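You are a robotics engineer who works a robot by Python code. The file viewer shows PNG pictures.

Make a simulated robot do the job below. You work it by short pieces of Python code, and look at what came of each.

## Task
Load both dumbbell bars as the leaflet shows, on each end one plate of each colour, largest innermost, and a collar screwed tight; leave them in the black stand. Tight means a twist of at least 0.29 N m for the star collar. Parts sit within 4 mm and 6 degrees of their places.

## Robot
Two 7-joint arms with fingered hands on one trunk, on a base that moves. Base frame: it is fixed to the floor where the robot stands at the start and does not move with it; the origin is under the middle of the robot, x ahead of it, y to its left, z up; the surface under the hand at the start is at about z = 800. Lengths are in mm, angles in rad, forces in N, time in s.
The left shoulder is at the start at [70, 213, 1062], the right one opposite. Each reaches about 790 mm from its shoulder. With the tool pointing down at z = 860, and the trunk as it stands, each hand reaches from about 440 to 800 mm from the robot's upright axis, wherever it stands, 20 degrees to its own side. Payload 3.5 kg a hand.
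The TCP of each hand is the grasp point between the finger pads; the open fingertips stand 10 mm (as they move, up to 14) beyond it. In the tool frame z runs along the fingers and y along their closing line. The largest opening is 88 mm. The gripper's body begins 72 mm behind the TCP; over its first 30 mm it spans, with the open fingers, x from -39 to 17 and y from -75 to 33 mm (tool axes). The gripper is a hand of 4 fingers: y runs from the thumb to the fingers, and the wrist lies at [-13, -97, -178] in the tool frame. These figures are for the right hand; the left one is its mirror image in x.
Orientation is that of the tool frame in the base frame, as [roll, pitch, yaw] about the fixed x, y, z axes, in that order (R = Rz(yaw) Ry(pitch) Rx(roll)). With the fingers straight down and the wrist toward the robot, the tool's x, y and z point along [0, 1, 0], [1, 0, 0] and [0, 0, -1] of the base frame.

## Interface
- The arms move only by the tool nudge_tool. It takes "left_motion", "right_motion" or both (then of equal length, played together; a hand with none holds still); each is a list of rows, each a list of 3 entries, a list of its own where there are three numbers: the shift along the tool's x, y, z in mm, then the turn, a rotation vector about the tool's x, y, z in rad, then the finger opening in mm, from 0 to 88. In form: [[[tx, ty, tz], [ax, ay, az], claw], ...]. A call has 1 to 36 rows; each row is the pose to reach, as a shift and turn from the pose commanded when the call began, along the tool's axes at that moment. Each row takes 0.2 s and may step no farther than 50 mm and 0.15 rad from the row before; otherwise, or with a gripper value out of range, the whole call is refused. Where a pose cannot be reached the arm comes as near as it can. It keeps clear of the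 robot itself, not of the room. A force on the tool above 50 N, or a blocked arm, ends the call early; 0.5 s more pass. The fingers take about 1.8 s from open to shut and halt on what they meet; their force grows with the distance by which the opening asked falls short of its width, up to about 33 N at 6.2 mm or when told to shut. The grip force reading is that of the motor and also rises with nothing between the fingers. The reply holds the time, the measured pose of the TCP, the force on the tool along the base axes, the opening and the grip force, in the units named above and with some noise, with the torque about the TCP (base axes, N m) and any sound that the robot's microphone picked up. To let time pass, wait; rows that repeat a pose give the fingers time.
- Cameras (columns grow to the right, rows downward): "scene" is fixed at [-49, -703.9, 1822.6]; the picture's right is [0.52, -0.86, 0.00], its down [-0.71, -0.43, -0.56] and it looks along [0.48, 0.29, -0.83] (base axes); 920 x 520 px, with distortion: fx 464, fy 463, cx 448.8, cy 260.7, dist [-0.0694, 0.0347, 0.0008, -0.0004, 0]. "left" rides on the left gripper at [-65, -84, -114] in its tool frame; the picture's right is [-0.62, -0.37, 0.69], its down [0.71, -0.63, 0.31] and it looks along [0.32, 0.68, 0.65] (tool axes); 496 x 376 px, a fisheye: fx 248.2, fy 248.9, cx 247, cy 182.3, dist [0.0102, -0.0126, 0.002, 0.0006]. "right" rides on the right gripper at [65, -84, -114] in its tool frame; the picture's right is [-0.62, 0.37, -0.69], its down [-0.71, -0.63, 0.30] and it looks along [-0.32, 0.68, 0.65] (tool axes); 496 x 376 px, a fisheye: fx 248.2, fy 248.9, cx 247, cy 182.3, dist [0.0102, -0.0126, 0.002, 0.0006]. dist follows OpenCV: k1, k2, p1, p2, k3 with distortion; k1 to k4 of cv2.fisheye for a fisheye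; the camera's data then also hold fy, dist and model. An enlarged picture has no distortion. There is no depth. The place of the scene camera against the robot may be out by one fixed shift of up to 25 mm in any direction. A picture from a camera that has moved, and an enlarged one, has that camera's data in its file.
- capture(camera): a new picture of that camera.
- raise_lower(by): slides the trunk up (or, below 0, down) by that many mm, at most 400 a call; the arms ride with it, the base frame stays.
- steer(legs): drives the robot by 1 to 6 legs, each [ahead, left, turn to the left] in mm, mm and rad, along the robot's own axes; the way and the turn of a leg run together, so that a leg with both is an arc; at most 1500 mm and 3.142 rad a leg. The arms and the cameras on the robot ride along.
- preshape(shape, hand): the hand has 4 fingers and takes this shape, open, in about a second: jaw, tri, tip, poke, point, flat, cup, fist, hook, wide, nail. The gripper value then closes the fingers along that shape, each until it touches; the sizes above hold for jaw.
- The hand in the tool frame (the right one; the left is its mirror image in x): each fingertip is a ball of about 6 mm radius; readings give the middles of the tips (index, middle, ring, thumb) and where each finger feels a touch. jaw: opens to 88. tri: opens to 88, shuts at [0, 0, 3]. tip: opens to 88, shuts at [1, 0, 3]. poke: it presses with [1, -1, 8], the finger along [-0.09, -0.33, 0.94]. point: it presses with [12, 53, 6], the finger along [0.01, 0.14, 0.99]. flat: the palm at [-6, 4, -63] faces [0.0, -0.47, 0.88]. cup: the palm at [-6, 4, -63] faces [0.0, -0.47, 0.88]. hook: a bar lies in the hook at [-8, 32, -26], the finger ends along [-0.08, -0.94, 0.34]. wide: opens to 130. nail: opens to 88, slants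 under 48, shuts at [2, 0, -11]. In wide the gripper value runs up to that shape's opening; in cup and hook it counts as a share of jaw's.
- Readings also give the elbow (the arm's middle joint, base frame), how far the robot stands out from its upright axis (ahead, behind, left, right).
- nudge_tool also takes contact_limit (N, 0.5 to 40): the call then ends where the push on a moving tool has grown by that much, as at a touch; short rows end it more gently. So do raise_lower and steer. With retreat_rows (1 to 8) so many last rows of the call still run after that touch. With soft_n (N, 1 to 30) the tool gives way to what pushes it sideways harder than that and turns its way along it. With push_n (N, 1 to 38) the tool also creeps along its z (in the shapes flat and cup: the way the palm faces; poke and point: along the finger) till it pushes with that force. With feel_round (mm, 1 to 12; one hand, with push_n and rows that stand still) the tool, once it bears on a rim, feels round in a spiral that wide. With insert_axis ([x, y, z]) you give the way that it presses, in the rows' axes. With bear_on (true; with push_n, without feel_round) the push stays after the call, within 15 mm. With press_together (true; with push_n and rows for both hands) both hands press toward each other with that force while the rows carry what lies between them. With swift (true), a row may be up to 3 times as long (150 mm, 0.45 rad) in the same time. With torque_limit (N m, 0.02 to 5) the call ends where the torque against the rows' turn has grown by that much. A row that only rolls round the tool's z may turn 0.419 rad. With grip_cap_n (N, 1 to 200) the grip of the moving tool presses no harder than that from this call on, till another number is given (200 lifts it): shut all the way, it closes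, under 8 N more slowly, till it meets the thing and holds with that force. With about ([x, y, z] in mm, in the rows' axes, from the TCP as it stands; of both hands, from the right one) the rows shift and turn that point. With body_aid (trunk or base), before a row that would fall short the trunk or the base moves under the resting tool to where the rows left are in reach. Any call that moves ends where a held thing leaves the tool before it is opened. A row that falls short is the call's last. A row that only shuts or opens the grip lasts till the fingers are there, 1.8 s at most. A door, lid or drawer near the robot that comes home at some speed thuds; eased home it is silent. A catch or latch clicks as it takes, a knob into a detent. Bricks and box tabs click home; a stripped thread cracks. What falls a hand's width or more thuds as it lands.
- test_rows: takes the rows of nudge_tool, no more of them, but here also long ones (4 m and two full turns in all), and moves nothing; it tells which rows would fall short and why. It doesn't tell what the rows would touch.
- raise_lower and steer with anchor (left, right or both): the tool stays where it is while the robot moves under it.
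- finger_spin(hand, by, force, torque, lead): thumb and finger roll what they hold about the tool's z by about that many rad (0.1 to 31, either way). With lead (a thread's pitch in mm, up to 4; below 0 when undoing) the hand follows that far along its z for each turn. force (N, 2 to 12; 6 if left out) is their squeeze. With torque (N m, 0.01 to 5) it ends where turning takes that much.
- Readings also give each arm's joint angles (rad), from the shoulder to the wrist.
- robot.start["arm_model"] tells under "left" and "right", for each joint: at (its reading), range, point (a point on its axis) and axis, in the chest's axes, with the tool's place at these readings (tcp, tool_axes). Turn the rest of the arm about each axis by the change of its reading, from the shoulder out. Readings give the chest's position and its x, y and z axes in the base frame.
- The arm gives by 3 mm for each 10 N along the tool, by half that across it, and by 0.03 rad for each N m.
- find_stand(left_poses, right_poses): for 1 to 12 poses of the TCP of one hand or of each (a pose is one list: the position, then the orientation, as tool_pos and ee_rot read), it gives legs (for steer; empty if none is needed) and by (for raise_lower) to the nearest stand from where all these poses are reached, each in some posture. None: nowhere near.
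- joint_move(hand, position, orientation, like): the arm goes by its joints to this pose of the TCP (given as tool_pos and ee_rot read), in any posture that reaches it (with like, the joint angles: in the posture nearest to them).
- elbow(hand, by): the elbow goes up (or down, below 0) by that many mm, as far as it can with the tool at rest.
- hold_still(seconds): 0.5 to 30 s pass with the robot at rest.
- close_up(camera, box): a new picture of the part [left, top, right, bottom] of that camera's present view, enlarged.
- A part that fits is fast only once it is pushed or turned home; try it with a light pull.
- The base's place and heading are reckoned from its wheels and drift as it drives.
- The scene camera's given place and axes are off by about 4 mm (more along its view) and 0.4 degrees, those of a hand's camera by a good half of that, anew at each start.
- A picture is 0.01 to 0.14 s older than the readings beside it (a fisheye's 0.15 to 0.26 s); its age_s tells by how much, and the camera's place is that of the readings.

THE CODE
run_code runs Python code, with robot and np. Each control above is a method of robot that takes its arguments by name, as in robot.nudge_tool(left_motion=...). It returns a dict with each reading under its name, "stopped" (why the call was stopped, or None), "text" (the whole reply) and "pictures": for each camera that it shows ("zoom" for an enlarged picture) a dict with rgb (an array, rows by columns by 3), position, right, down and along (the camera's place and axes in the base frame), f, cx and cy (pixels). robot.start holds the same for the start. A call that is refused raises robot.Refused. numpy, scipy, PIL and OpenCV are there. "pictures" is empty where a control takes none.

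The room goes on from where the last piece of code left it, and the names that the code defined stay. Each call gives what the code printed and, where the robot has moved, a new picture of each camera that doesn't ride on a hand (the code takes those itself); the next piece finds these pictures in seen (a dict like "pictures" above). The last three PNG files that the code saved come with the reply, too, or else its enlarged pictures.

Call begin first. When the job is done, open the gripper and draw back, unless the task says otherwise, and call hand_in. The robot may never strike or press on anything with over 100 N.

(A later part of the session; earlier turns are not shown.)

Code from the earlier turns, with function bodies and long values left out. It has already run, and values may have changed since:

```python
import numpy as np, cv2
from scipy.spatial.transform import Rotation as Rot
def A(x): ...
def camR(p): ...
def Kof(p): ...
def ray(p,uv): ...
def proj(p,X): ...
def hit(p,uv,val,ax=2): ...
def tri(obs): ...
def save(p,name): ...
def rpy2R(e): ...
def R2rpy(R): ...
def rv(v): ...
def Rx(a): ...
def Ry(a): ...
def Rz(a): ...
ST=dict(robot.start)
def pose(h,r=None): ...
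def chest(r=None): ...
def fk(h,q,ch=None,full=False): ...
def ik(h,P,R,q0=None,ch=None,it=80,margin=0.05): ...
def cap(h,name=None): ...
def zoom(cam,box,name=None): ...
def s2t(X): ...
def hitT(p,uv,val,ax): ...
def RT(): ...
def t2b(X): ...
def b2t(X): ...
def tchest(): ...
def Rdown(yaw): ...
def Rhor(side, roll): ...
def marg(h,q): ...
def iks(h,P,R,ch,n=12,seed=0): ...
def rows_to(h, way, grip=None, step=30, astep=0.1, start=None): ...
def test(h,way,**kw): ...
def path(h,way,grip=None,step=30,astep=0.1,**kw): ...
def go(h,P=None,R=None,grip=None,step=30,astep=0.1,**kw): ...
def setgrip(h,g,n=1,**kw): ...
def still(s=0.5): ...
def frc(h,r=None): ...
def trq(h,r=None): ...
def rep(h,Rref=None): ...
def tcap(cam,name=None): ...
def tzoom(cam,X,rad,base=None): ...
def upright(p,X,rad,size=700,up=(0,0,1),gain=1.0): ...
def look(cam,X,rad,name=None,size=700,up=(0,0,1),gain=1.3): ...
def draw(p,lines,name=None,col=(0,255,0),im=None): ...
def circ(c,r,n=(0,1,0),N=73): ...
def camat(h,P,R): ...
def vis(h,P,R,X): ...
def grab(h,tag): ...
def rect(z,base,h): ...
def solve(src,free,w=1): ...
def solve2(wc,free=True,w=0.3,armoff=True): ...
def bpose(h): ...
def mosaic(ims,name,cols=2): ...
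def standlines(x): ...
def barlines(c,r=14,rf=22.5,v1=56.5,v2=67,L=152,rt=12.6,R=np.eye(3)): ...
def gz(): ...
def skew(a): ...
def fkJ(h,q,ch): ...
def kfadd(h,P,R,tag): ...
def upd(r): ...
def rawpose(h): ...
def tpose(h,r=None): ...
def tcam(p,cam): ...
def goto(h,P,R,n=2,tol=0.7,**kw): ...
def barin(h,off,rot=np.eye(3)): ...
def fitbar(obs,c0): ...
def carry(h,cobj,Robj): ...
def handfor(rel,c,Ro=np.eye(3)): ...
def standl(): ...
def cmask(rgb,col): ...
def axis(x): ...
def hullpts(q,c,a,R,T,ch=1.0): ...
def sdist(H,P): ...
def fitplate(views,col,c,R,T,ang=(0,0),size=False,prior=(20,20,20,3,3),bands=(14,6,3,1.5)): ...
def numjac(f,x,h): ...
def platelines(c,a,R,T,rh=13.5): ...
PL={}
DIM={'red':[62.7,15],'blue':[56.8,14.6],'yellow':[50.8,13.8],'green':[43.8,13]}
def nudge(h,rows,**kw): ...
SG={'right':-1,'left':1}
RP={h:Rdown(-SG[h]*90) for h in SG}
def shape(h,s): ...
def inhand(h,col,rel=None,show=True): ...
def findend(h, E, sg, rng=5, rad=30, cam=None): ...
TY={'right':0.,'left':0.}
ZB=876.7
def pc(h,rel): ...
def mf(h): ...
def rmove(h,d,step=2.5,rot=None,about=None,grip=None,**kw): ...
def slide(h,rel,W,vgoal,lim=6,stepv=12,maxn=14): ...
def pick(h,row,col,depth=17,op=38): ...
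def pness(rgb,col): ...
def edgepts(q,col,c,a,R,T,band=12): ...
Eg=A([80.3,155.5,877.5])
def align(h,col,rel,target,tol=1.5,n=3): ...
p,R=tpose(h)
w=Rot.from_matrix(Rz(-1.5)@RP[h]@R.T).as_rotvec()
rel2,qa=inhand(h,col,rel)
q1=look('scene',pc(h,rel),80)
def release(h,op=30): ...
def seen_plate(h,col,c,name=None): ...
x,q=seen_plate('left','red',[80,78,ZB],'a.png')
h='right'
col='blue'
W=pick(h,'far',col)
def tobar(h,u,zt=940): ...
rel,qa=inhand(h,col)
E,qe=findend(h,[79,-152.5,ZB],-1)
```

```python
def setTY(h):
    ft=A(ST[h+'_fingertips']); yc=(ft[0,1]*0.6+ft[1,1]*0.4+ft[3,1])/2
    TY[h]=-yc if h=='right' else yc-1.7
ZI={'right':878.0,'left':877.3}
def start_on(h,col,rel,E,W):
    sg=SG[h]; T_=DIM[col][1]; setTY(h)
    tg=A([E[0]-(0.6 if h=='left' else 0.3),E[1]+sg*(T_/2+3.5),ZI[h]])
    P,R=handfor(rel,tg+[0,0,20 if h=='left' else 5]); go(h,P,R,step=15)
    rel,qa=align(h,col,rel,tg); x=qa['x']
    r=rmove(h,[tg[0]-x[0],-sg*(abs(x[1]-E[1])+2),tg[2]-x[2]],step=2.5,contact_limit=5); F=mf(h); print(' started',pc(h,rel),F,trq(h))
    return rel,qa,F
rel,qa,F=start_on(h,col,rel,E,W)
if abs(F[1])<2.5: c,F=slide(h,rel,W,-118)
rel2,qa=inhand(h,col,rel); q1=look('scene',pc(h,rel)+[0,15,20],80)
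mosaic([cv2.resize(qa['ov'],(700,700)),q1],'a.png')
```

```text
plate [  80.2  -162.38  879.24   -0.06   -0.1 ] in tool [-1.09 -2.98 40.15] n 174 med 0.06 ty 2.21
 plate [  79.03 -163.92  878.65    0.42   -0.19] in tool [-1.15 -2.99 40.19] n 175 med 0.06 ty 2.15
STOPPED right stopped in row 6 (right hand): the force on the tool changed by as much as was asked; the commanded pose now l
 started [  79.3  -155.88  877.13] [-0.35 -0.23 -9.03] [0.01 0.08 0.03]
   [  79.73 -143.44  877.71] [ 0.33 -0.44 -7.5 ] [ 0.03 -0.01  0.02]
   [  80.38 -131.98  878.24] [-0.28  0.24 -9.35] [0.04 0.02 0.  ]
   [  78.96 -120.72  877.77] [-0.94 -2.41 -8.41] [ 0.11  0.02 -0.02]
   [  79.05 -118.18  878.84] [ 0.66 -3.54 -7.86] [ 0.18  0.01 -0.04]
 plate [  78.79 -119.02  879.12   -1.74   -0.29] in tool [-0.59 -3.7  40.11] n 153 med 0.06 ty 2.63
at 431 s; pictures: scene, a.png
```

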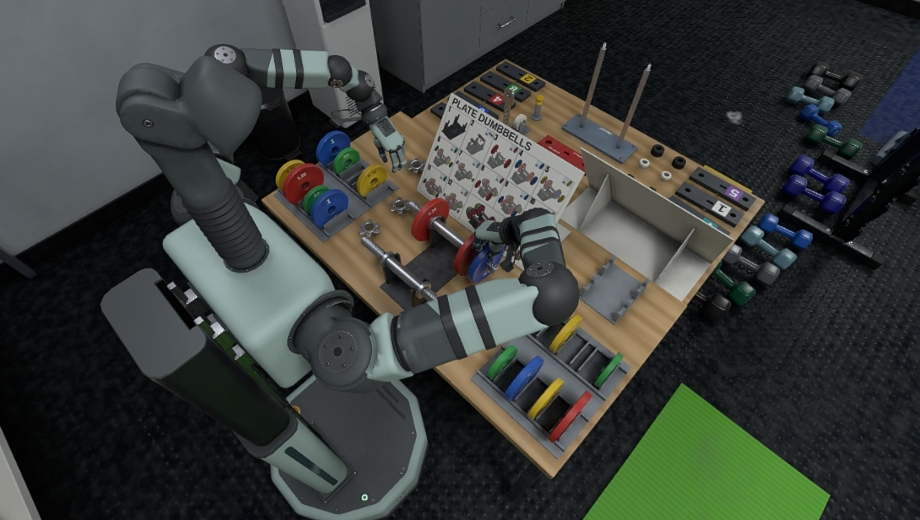

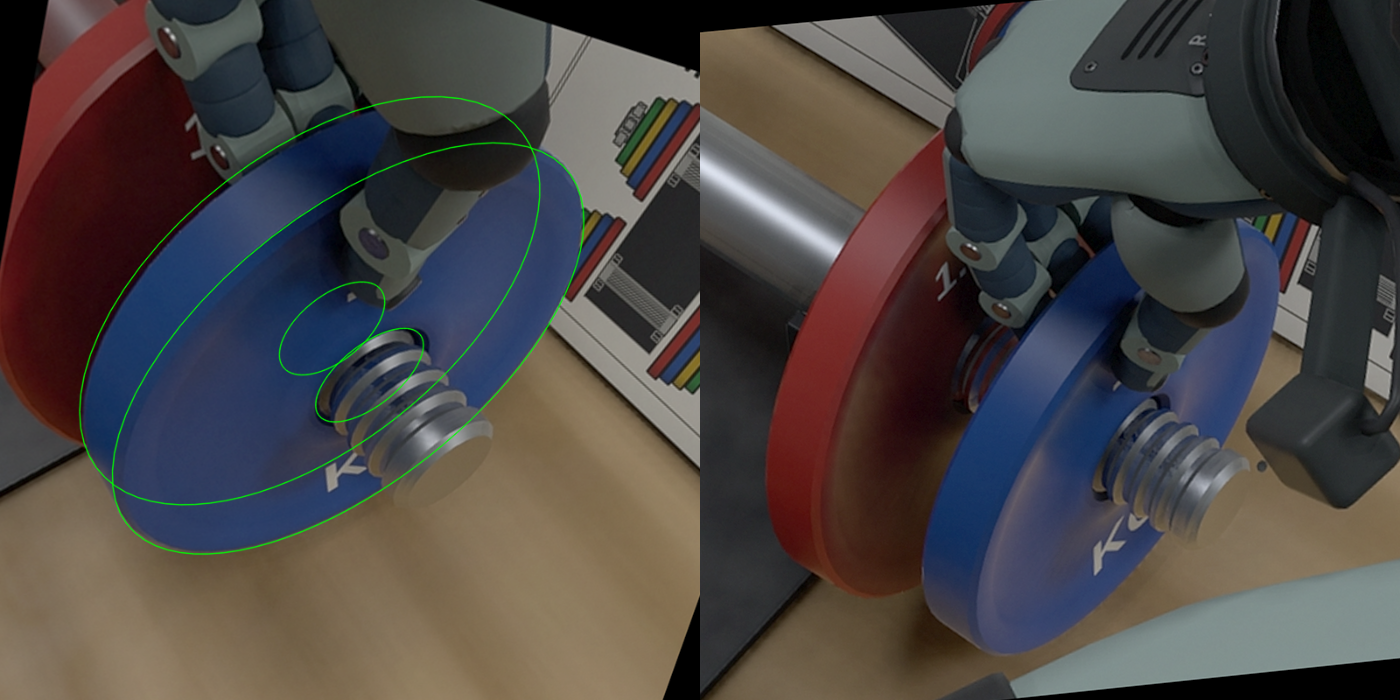

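```python
rmove(h,[0,-4,-0.5]); print(mf(h)); setgrip(h,14); print(mf(h),ST[h+'_fingertips']); setgrip(h,18); print(mf(h),ST[h+'_fingertips'],ST[h+'_touch'])
r=rmove(h,[0,0,45],step=5,contact_limit=5); print(mf(h))
PHI=38
def Rpush(h): return Rx(-SG[h]*PHI)@RP[h]
def thumb_at(h,X): 
    R=Rpush(h); return A(X)-R@A([0,-50,1.3]),R
go(h,[79,-170,985],RP[h],grip=88); still()
x,q=seen_plate(h,col,[79,-123,ZB],'a.png')
P,R=thumb_at(h,[79,x[1]-7.3-6-10,ZB+21])
t=test(h,[(P+[0,-10,40],R),(P,R),(P+[0,45,0],R)])['text']; print(t)
go(h,P+[0,-10,40],R); r=go(h,P,R,step=6,contact_limit=4); still(); rep(h,R)
q1=look('scene',[79,-130,910],90); q2=look(h,[79,-130,900],70); mosaic([q1,q2],'b.png')
```

```text
[-0.05 -0.81 -6.48]
[ 0.64 -3.62  2.01] [[4.0, 14.9, 3.1], [-10.4, 13.1, 2.1], [-23.3, 13.2, 0.1], [-0.4, -18.1, 1.2]]
[ 0.96 -3.64  1.26] [[4.4, 15.1, 3.5], [-8.0, 15.9, 3.9], [-22.7, 14.9, -0.1], [-1.1, -15.9, 2.3]] [None, [-8.4, 42.0, -21.2], None, None]
[0.17 0.01 0.22]
 on bar blue [  78.21 -120.4   876.71   -0.34   -1.39] 189 0.15
every row is in reach
right fingertips at the last pose, as now bent (base frame): [[526.0, -360.0, 957.0], [541.0, -360.0, 959.0], [554.0, -366.0, 962.0], [513.0, -437.0, 899.0]]
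right p=[  78.97 -105.66  931.21] rerr(deg)=[ 0.02 -0.06 -0.01] F [ 0.69 -0.76  0.1 ] T [ 0.02 -0.01  0.01] gap 80.8 gf 0.2 q [ 1.51  0.88  1.09  1.48 -0.11 -0.91 -1.91] elb [-139. -417. 1159.] chz 1181.8
at 446 s; pictures: scene, a.png, b.png
```

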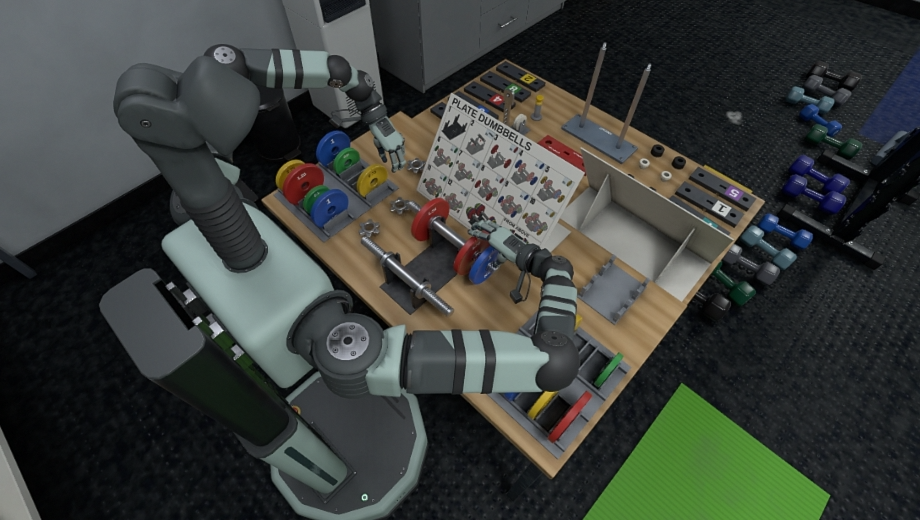

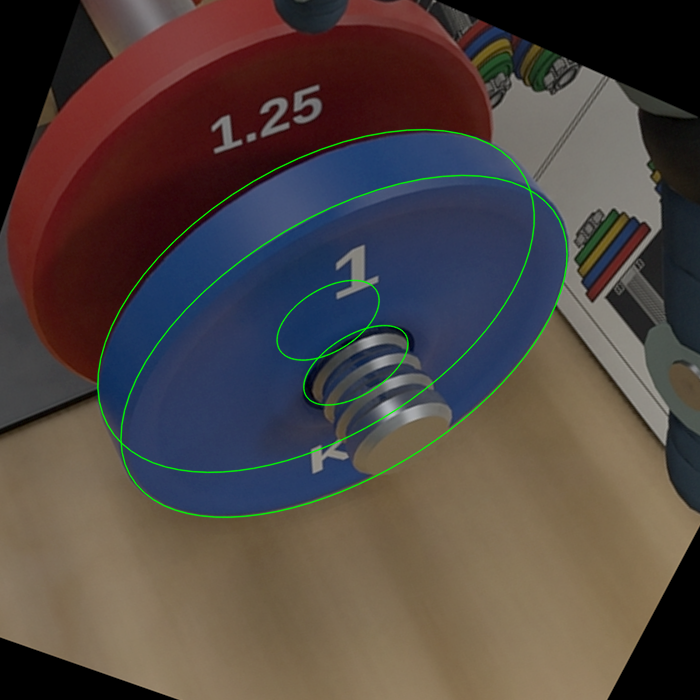

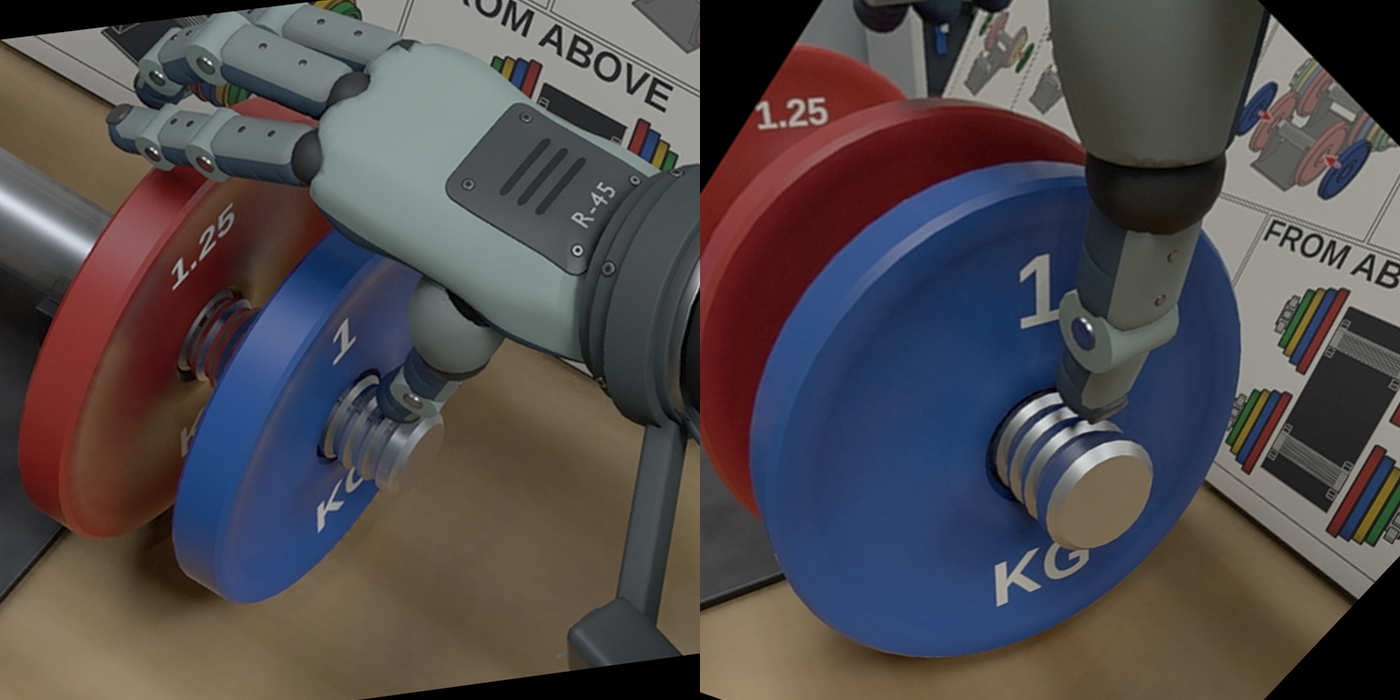

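```python
def thumbpos(h):
    p,R=tpose(h); return p+R@A(ST[h+'_fingertips'][3])
print(ST[h+'_fingertips'])
for d in (16,14,10,6):
    r=rmove(h,[0,d,0],step=2.5,contact_limit=7); F=mf(h); print(thumbpos(h),F,ST[h+'_touch'],ST[h+'_fingertips'][3])
    if r['stopped'] or abs(F[1])>7: break
q1=look('scene',[79,-110,900],90); q2=look(h,[79,-100,890],80); mosaic([q1,q2],'b.png')
```

```text
[[5.1, 47.8, 3.4], [-8.7, 49.4, 3.5], [-23.2, 49.7, -0.1], [0.0, -50.9, 0.9]]
[  80.69 -131.36  897.56] [ 0.2  -2.73 -0.18] [None, None, None, [-0.1, -46.5, 3.6]] [0.2, -50.8, 1.5]
[  80.72 -115.64  898.57] [ 0.59 -3.4   0.92] [None, None, None, [-0.4, -45.0, 3.9]] [-0.2, -48.9, 1.6]
[  81.47 -105.09  899.65] [ 0.13 -3.14 -0.73] [None, None, None, [-0.7, -45.0, 3.8]] [-0.5, -48.9, 1.2]
[  80.82 -103.41  899.79] [ 0.6  -6.26  0.51] [None, None, None, [-0.4, -47.4, 3.0]] [-0.4, -50.2, -0.4]
at 457 s; pictures: scene, b.png
```

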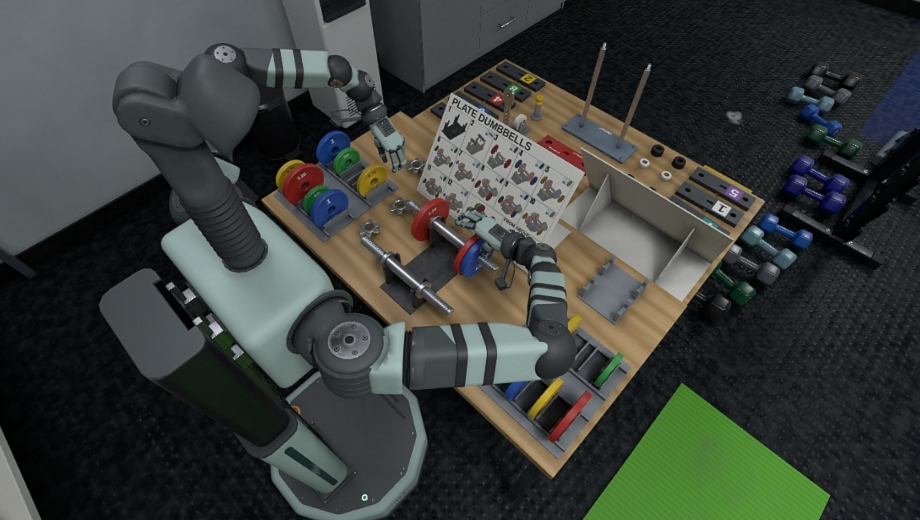

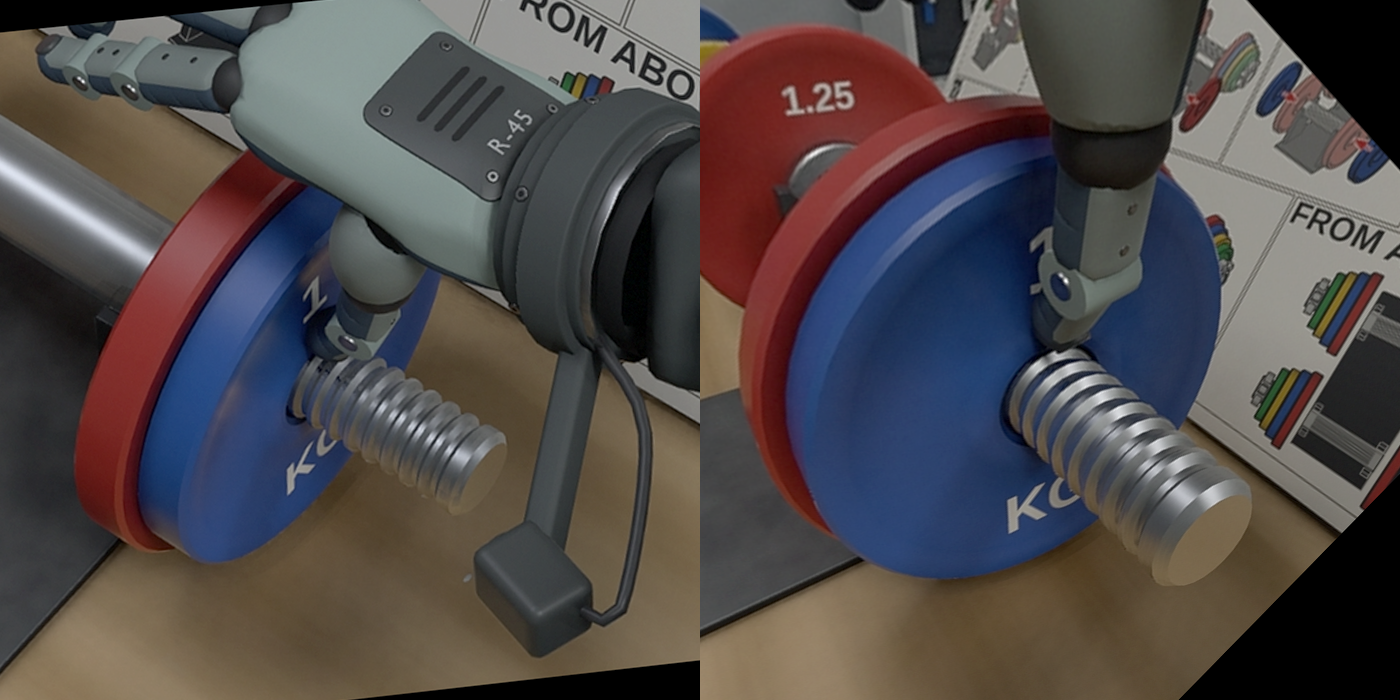

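```python
def leave_push(h,u):
    sg=SG[h]; rmove(h,[0,sg*12,4],step=6); p,R=tpose(h)
    path(h,[(p+[0,sg*25,45],R),([u,sg*215,990],RP[h])]); still()
def push_home(h,col,u,vc,vhome,Fseat=5.5):
    sg=SG[h]; T_=DIM[col][1]
    P,R=thumb_at(h,[u,vc+sg*(T_/2+6+9),ZB+21])
    t=test(h,[(P+[0,sg*10,45],R),(P,R),(P+[0,-sg*45,0],R)])['text']; assert t.startswith('every'),t
    goto(h,P+[0,sg*10,45],R,n=1,grip=88); r=go(h,P,R,step=7,contact_limit=4); assert not r['stopped']
    goal=vhome+sg*(T_/2+6)
    for i in range(7):
        t=thumbpos(h); rem=(t[1]-goal)*sg; d=min(rem-1,22) if rem>5 else 3
        r=rmove(h,[np.clip(u-t[0],-1,1),-sg*d,np.clip(ZB+21.5-t[2],-1,1)],step=3 if d>4 else 1.5,contact_limit=8); F=mf(h); print('  push',thumbpos(h),F)
        if F[1]*sg>Fseat or (thumbpos(h)[1]-goal)*sg<-4: break
    leave_push(h,u)
def let_go(h):
    sg=SG[h]; F=mf(h)
    if F[1]*sg>1.5: rmove(h,[0,sg*2,0])
    setgrip(h,15); F=mf(h); print('  opened',F,ST[h+'_touch'])
    r=rmove(h,[0,0,42],step=5,contact_limit=6); assert not r['stopped']
leave_push('right',79); x,q=seen_plate('right','blue',[79,-91,ZB],'a.png')
h='left'; col='blue'
go(h,[74,300,1000],RP[h]); shape(h,'jaw'); setgrip(h,38)
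W=pick(h,'far',col); tobar(h,80,945); setTY(h)
rel,qa=inhand(h,col); E,qe=findend(h,[81,157,ZB],1); print(ST[h+'_fingertips'])
mosaic([cv2.resize(qa['ov'],(500,500)),qe['ov']],'b.png')
```

```text
on bar blue [ 77.99 -93.07 876.7   -0.64  -1.38] 191 0.1
 grip [ 73.09 490.68 900.75] 8.6 [[-3.5, 8.4, 3.7], [11.3, 6.6, 3.2], [22.6, 7.4, -0.6], [-0.1, -7.4, 1.7]]
 lifted [  0.07   0.15 -10.1 ]
 plate [ 80.06 252.18 904.42   3.25   0.98] in tool [-0.15 -3.5  40.34] n 126 med 0.07 ty -2.87
 end [ 79.65 159.   876.7 ] score 4.4
[[-5.4, 10.4, 3.1], [8.8, 9.7, 3.8], [22.6, 8.7, -0.1], [-0.5, -12.3, 1.6]]
at 483 s; pictures: scene, a.png, b.png
```

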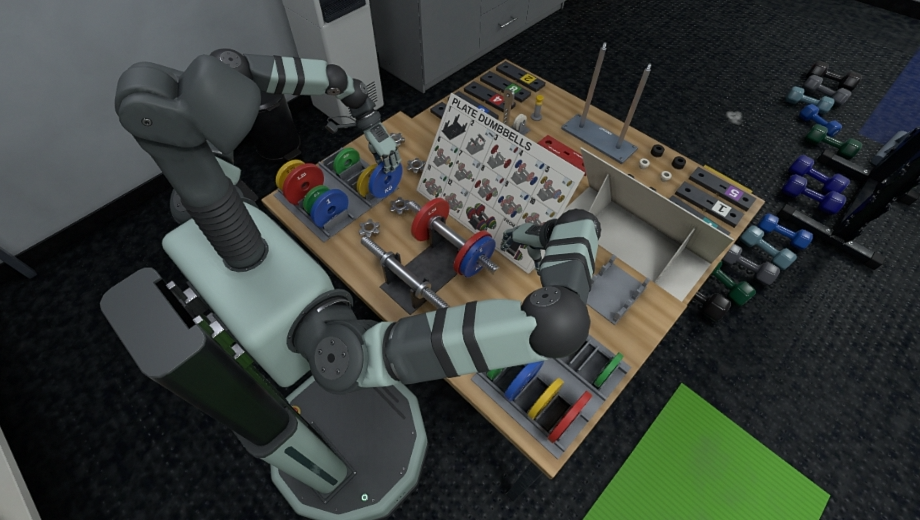

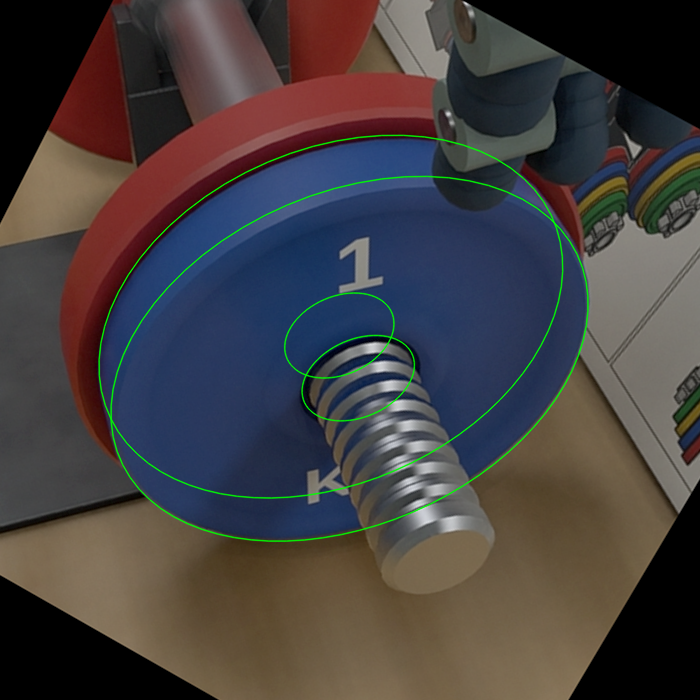

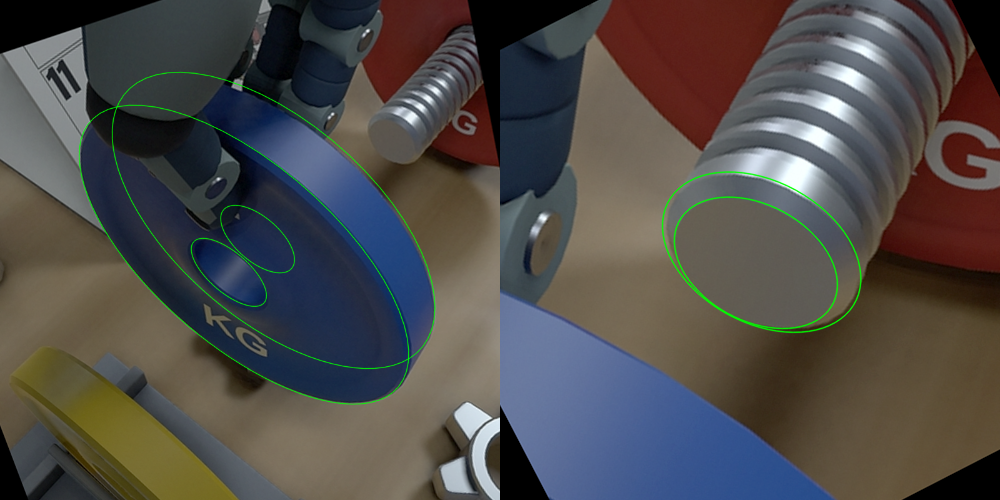

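```python
VEND={'right':-152.7,'left':157.0}
def fuse_end(h,E,qe):
    d=E-qe['position']; v=0.5*(E[1]+VEND[h]); X=qe['position']+d*(v-qe['position'][1])/d[1]
    return A([X[0],v,ZB])
E=fuse_end(h,E,qe); print(E)
rel,qa,F=start_on(h,col,rel,E,W)
assert abs(F[1])<2.5
c,F=slide(h,rel,W,86.5+30+7.3+1)
let_go(h); go(h,[80,185,985],RP[h],grip=88); still()
x,q=seen_plate(h,col,[80,125,ZB],'a.png')
```

```text
[ 80.03 158.   876.7 ]
 plate [ 79.03 169.15 877.22   0.63   0.49] in tool [-0.22 -3.53 40.84] n 170 med 0.07 ty -2.62
 started [ 80.   156.59 877.07] [  0.17   0.64 -12.35] [0.05 0.03 0.04]
   [ 80.87 144.33 876.63] [ -0.55   1.01 -11.92] [0.07 0.01 0.01]
   [ 80.78 131.47 877.5 ] [  0.18   0.01 -10.07] [ 0.    0.   -0.01]
   [ 80.32 125.67 876.25] [ -0.06   1.22 -10.49] [-0.02  0.03  0.  ]
  opened [0.6  3.57 0.51] [None, [7.9, 40.3, -17.8], None, None]
 on bar blue [ 79.4  126.2  876.7    0.1    0.91] 174 0.15
at 501 s; pictures: scene, a.png
```

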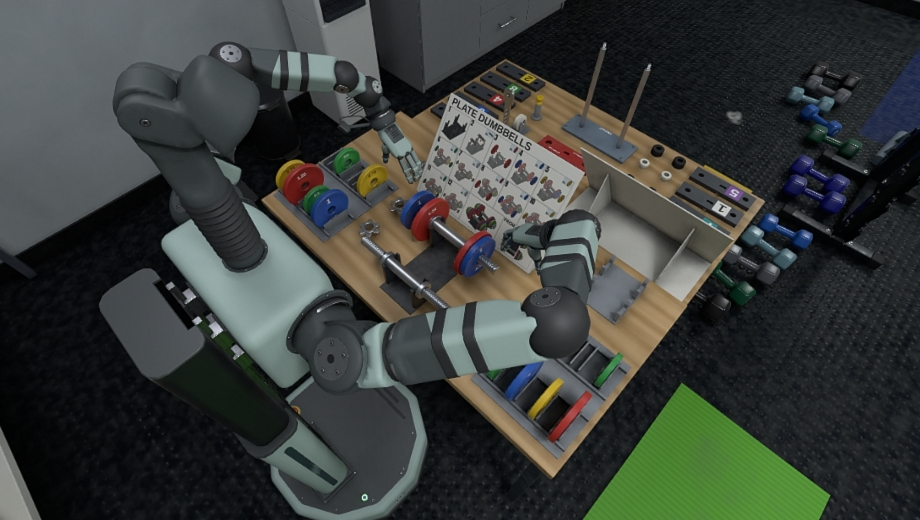

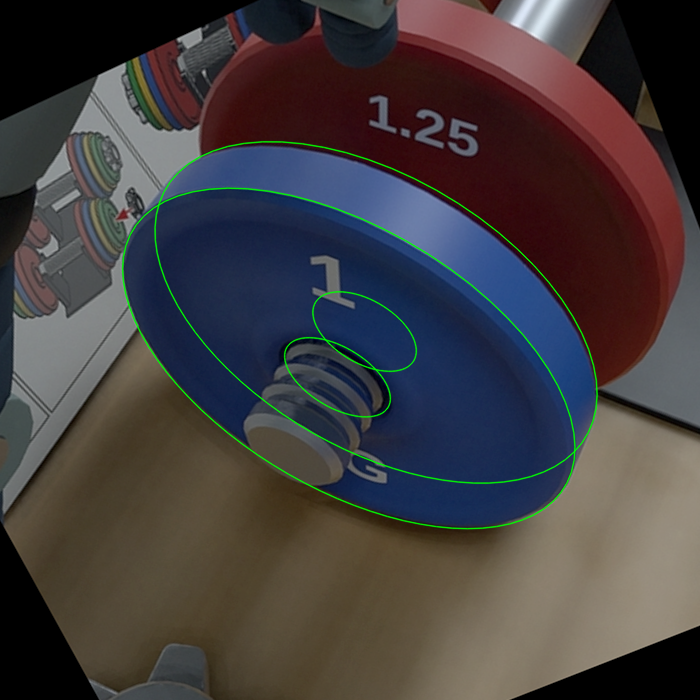

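```python
push_home('left','blue',79.5,124,91.5); x,q=seen_plate('left','blue',[80,93,ZB],'a.png')
def pick(h,row,col,depth=17,op=38,xo=0):
    x=PL[h,row,col]; top=x[2]+x[5]; P=A([x[0]-xo,x[1],top-depth]); p,R=tpose(h)
    w=[([p[0],p[1],max(p[2],985)],RP[h]),([P[0],P[1],985],RP[h]),(P+[0,0,34],RP[h])]
    t=test(h,w+[(P,RP[h])])['text']; assert t.startswith('every'),t
    path(h,w,grip=op); goto(h,P+[0,0,34],RP[h],n=1); still()
    q=look(h,x[:3],x[5]+20); xf,n,e=fitplate([q],col,x[:3],x[5]*0+DIM[col][0],DIM[col][1],prior=(3,3,0.7,2,2),bands=(5,2.5,1.2)); print(' rack',xf[:5],n,round(e,2))
    r=go(h,P,RP[h],step=8,contact_limit=6); assert not r['stopped']
    if abs(tpose(h)[0][2]-P[2])>1.2: go(h,P,RP[h])
    setgrip(h,0); print(' grip',tpose(h)[0],'top',top,ST[h+'_finger_gap'],ST[h+'_touch'])
    assert 3<ST[h+'_finger_gap']<16
    rmove(h,[0,0,45],step=8); F=mf(h); print(' lifted',F); return -F[2]
h='right'; col='yellow'
W=pick(h,'far',col,depth=10,xo=4); assert W>6
tobar(h,79,935); setTY(h)
rel,qa=inhand(h,col,(A([-4,-2,DIM[col][0]-10]),RP[h].T)); E,qe=findend(h,[79,-152.5,ZB],-1); print(ST[h+'_fingertips'])
mosaic([cv2.resize(qa['ov'],(500,500)),qe['ov']],'b.png')
```

```text
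push [ 78.46 123.98 899.85] [ 0.27  3.06 -1.2 ]
  push [ 79.15 104.22 899.84] [-0.16  3.27 -1.51]
  push [ 79.66 103.92 898.57] [-0.37  4.1   0.59]
  push [ 81.28 105.29 897.16] [-0.47  7.44  1.86]
 on bar blue [ 80.49  95.51 876.7    0.22   0.76] 230 0.15
 rack [  74.01 -369.09  858.99   -2.      1.67] 142 0.18
 grip [  70.01 -366.42  898.63] top 907.0384350116212 10.6 [[5.3, 2.0, 4.1], None, None, [-0.6, -12.8, 1.4]]
 lifted [ 0.08 -0.03 -7.25]
 plate [  79.91 -254.68  895.5    -4.67   -1.53] in tool [ 0.72 -6.55 39.35] n 236 med 0.04 ty 5.60
 end [  80.15 -153.    876.7 ] score 7.5
[[4.8, 6.1, 4.1], [-8.0, 5.0, 3.3], [-22.7, 4.5, 0.2], [0.2, -14.7, 2.1]]
at 538 s; pictures: scene, a.png, b.png
```

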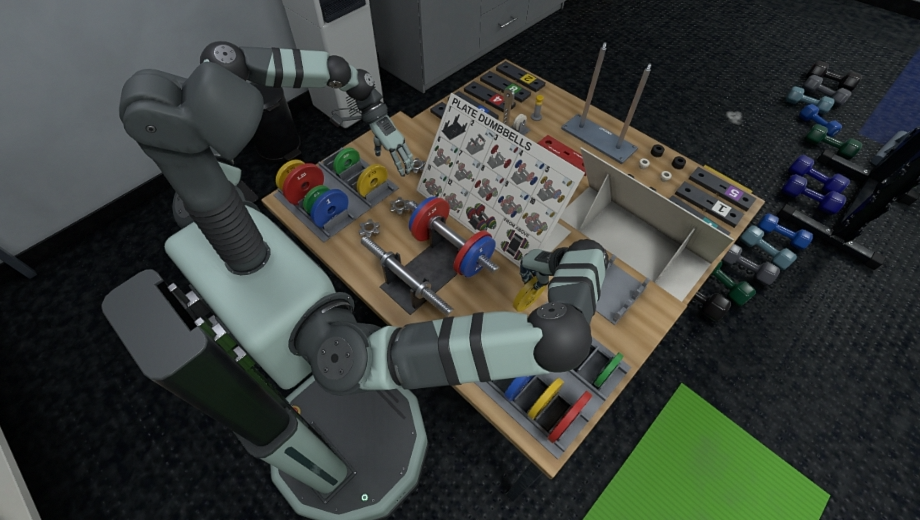

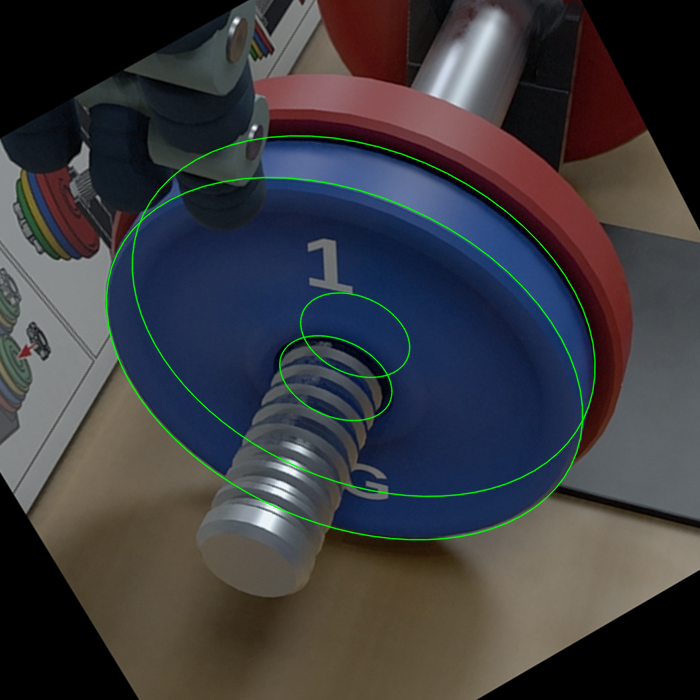

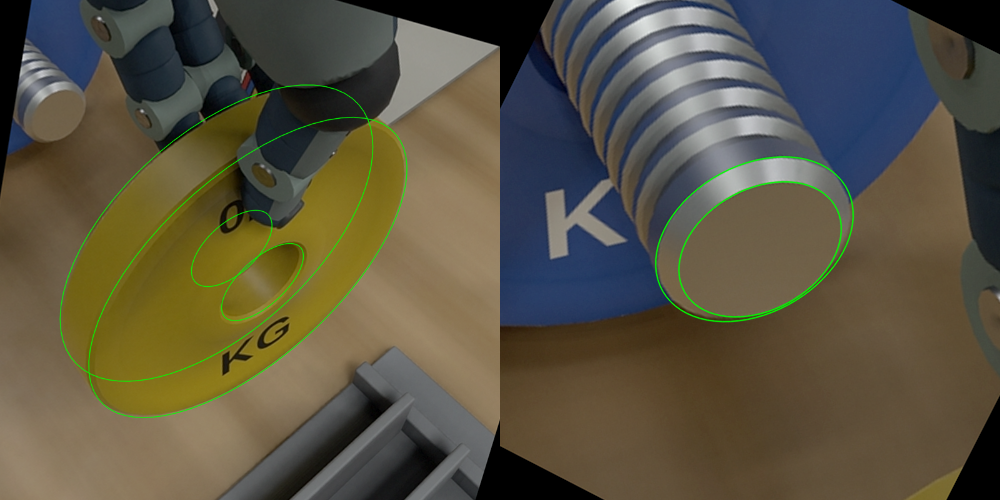

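```python
E=fuse_end(h,E,qe); print(E)
rel,qa,F=start_on(h,col,rel,E,W)
assert abs(F[1])<2.5
c,F=slide(h,rel,W,-140)
for i in range(5):
    r=rmove(h,[0,2.5,0],contact_limit=5); F=mf(h); print(pc(h,rel),F,ST[h+'_touch'])
    if F[1]<-2: break
rel2,qa=inhand(h,col,rel); q1=look('scene',pc(h,rel)+[0,15,20],70)
mosaic([cv2.resize(qa['ov'],(700,700)),q1],'a.png')
```

```text
[  80.21 -152.85  876.7 ]
 plate [  81.45 -162.33  877.62   -2.04    0.76] in tool [-0.26 -6.17 39.55] n 205 med 0.09 ty 5.51
 plate [  79.99 -162.67  878.41   -0.13    0.28] in tool [-0.33 -6.14 39.48] n 210 med 0.08 ty 5.56
STOPPED right stopped in row 5 (right hand): the force on the tool changed by as much as was asked; the commanded pose now l
 started [  78.95 -157.43  877.99] [-0.74 -2.86 -5.85] [-0.02  0.03  0.02]
Traceback (most recent call last):
  File "code67", line 4, in <module>
    assert abs(F[1])<2.5
           ^^^^^^^^^^^^^
AssertionError
at 549 s; pictures: scene, 907_zoom.png, 911_zoom.png
```

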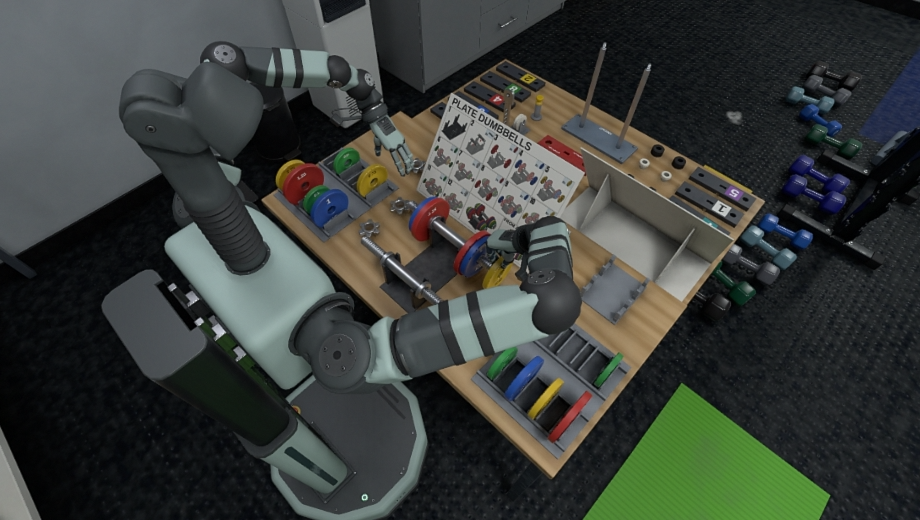

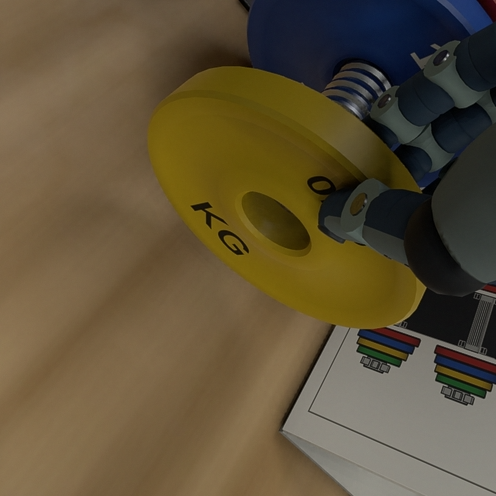

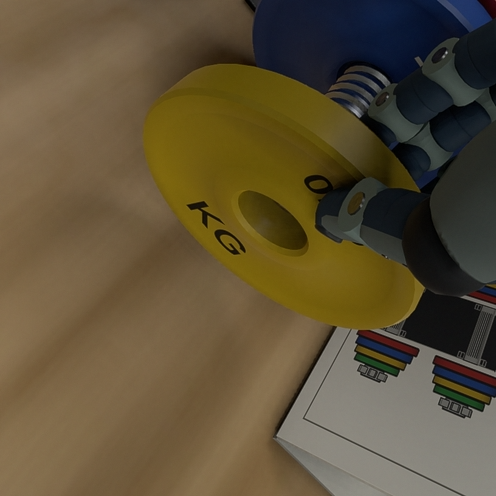

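```python
ZI['right']=878.7
def coax(h,rel,E,W,F):
    sg=SG[h]
    for i in range(6):
        if abs(F[1])<2.0 and (pc(h,rel)[1]-E[1])*sg<1.5: return F
        lat=A([F[0],0,F[2]+W]); n=np.linalg.norm(lat); lat=lat/max(n,1e-6)*min(1.0,n*0.6)
        rmove(h,lat+[0,sg*(0.5 if abs(F[1])>2 else 0),0]); rmove(h,[0,-sg*4,0],step=2,contact_limit=4); F=mf(h); print('  coax',pc(h,rel),F)
    raise RuntimeError('not started')
F=coax(h,rel,E,W,F)
c,F=slide(h,rel,W,-140)
for i in range(5):
    r=rmove(h,[0,2.5,0],contact_limit=5); F=mf(h); print(pc(h,rel),F,ST[h+'_touch'])
    if F[1]<-2: break
rel2,qa=inhand(h,col,rel); q1=look('scene',pc(h,rel)+[0,15,20],70)
mosaic([cv2.resize(qa['ov'],(700,700)),q1],'a.png')
```

```text
coax [  78.04 -155.69  878.6 ] [-0.95 -4.79 -4.88]
  coax [  78.57 -149.74  878.33] [-0.56 -0.38 -6.21]
   [  78.58 -140.38  878.96] [-0.06 -0.25 -6.83] [0.03 0.04 0.  ]
[  79.39 -137.29  879.09] [ 0.03 -0.27 -7.16] [[4.6, 2.2, 3.2], [-8.9, 1.3, 2.6], [-23.3, -1.3, -1.1], [-0.4, -13.6, 2.0]]
[  78.78 -135.27  878.83] [-0.25 -1.09 -6.54] [[5.4, 2.0, 3.0], [-9.8, 1.6, 2.8], [-23.1, -1.5, -0.5], [-1.2, -13.5, 1.6]]
[  77.88 -133.71  877.67] [-0.09 -3.13 -6.11] [[4.7, 1.6, 3.0], [-8.9, 1.0, 3.5], [-23.0, -1.1, 0.3], [-1.7, -14.4, 2.8]]
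 plate [  77.87 -134.17  877.51   -0.09    0.97] in tool [-0.22 -6.22 39.73] n 216 med 0.10 ty 6.08
at 562 s; pictures: scene, a.png
```

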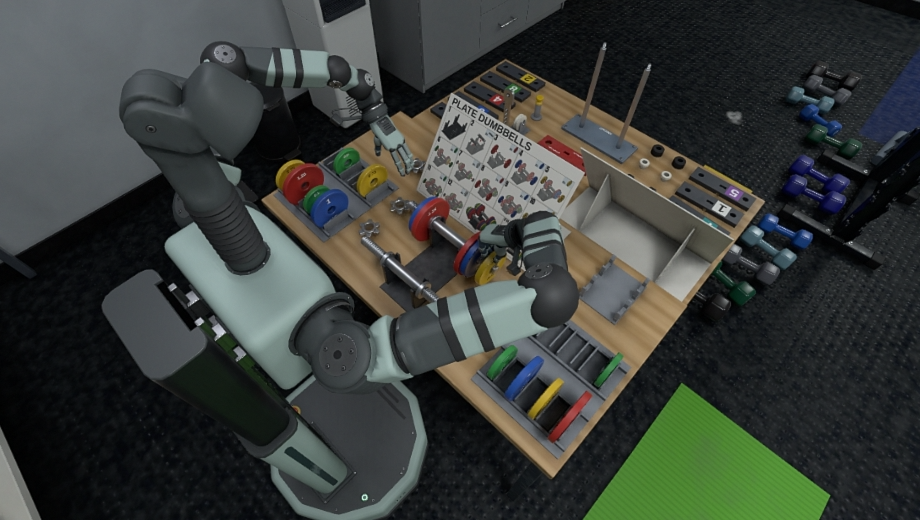

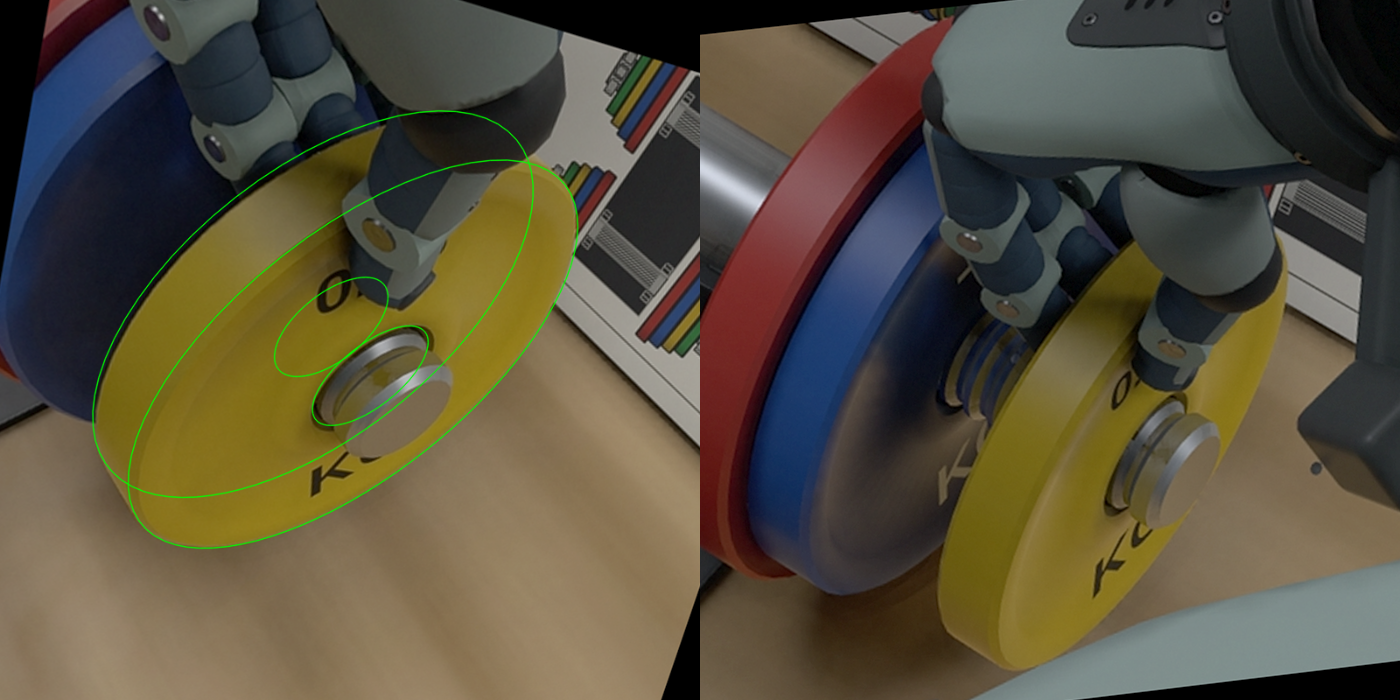

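```python
rmove(h,[0,-4,0]); let_go(h); go(h,[79,-185,985],RP[h],grip=88); still()
x,q=seen_plate(h,col,[79,-136,ZB])
push_home(h,col,79,x[1]+1,-105); x,q=seen_plate(h,col,[79,-106,ZB],'a.png')
def Rlean(h,phi): return Rx(-SG[h]*phi)@RP[h]
def pick(h,row,col,depth=17,op=38,phi=0,yo=0.5):
    sg=SG[h]; R=Rlean(h,phi); x=PL[h,row,col].copy(); top=x[2]+x[5]; p,R0_=tpose(h)
    def tgt(x): return A([x[0],x[1],top-depth-2.5])-R@[0,yo,2.5]
    P=tgt(x)
    w=[([p[0],p[1],max(p[2],985)],R),([P[0],P[1],985],R),(P+[0,0,36],R)]
    t=test(h,w+[(P,R)])['text']; assert t.startswith('every'),t
    path(h,w,grip=op); goto(h,P+[0,0,36],R,n=1); still()
    q=look(h,x[:3],x[5]+20); xf,n,e=fitplate([q],col,x[:3],DIM[col][0],DIM[col][1],prior=(3,3,0.7,2,2),bands=(5,2.5,1.2)); print(' rack',xf[:5],n,round(e,2))
    if n>80 and np.linalg.norm(xf[:2]-x[:2])<5:
        x[0]=xf[0]; x[1]=0.5*(x[1]+xf[1]-np.radians(xf[4])*x[5]*0.6)-(1.5 if h=='left' else 0)
    P=tgt(x); r=go(h,P,R,step=8,contact_limit=6); assert not r['stopped']
    for i in range(2):
        if np.abs(tpose(h)[0]-P).max()>1.0: go(h,P,R)
    setgrip(h,0); print(' grip',tpose(h)[0]-P,ST[h+'_finger_gap'],ST[h+'_touch'])
    assert 3<ST[h+'_finger_gap']<16
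    rel=carry(h,[x[0],x[1],x[2]],np.eye(3))
    rmove(h,[0,0,45],step=8); F=mf(h); print(' lifted',F); return -F[2],rel
def tobar(h,u,zt=940):
    sg=SG[h]; p,R=tpose(h)
    w=[([p[0],p[1],1040],R),([u,sg*252,1040],R),([u,sg*250,zt],R)]
    path(h,w,step=22); still()
h='left'; col='yellow'
W,rel=pick(h,'far',col,depth=13,phi=16); assert W>6
tobar(h,80,940); setTY(h)
rel,qa=inhand(h,col,rel); E,qe=findend(h,[80,157,ZB],1); print(ST[h+'_fingertips'],ST[h+'_touch'])
mosaic([cv2.resize(qa['ov'],(500,500)),qe['ov']],'b.png')
```

```text
opened [ 0.13 -7.73  1.39] [None, [-10.4, 38.0, -14.1], None, [-0.5, -9.5, 3.7]]
 on bar yellow [  79.18 -135.26  876.71   -0.8    -1.47] 241 0.17
  push [  76.37 -133.57  898.35] [ 0.1  -2.39 -0.91]
  push [  77.54 -119.14  897.98] [-0.28 -2.12 -0.23]
  push [  79.34 -118.78  898.93] [-0.86 -3.23 -0.43]
  push [  80.01 -116.24  897.91] [-1.27 -5.61  2.43]
 on bar yellow [  79.19 -106.17  876.71   -1.14   -2.39] 211 0.22
 rack [ 74.72 312.06 856.57   0.49  -0.05] 111 0.08
 grip [-0.14 -0.35 -1.93] 11.0 [[-4.4, 7.4, 2.8], [9.5, 5.8, 1.8], [23.2, 6.8, -1.7], [-0.3, -9.5, 2.9]]
 lifted [ 0.05 -0.35 -7.31]
 plate [ 77.29 248.93 904.02   7.49  -6.96] in tool [-1.53 -8.96 34.83] n 184 med 0.09 ty -3.92
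 end [ 80.1  159.35 876.7 ] score 1.5
[[-5.5, 8.8, 3.5], [7.1, 7.7, 3.3], [22.3, 8.0, -1.2], [-2.1, -12.7, 1.8]] [[-5.0, 6.1, 1.9], [6.4, 5.0, 2.4], [21.8, 3.7, -2.1], [-1.6, -10.0, 2.6]]
at 608 s; pictures: scene, a.png, b.png
```

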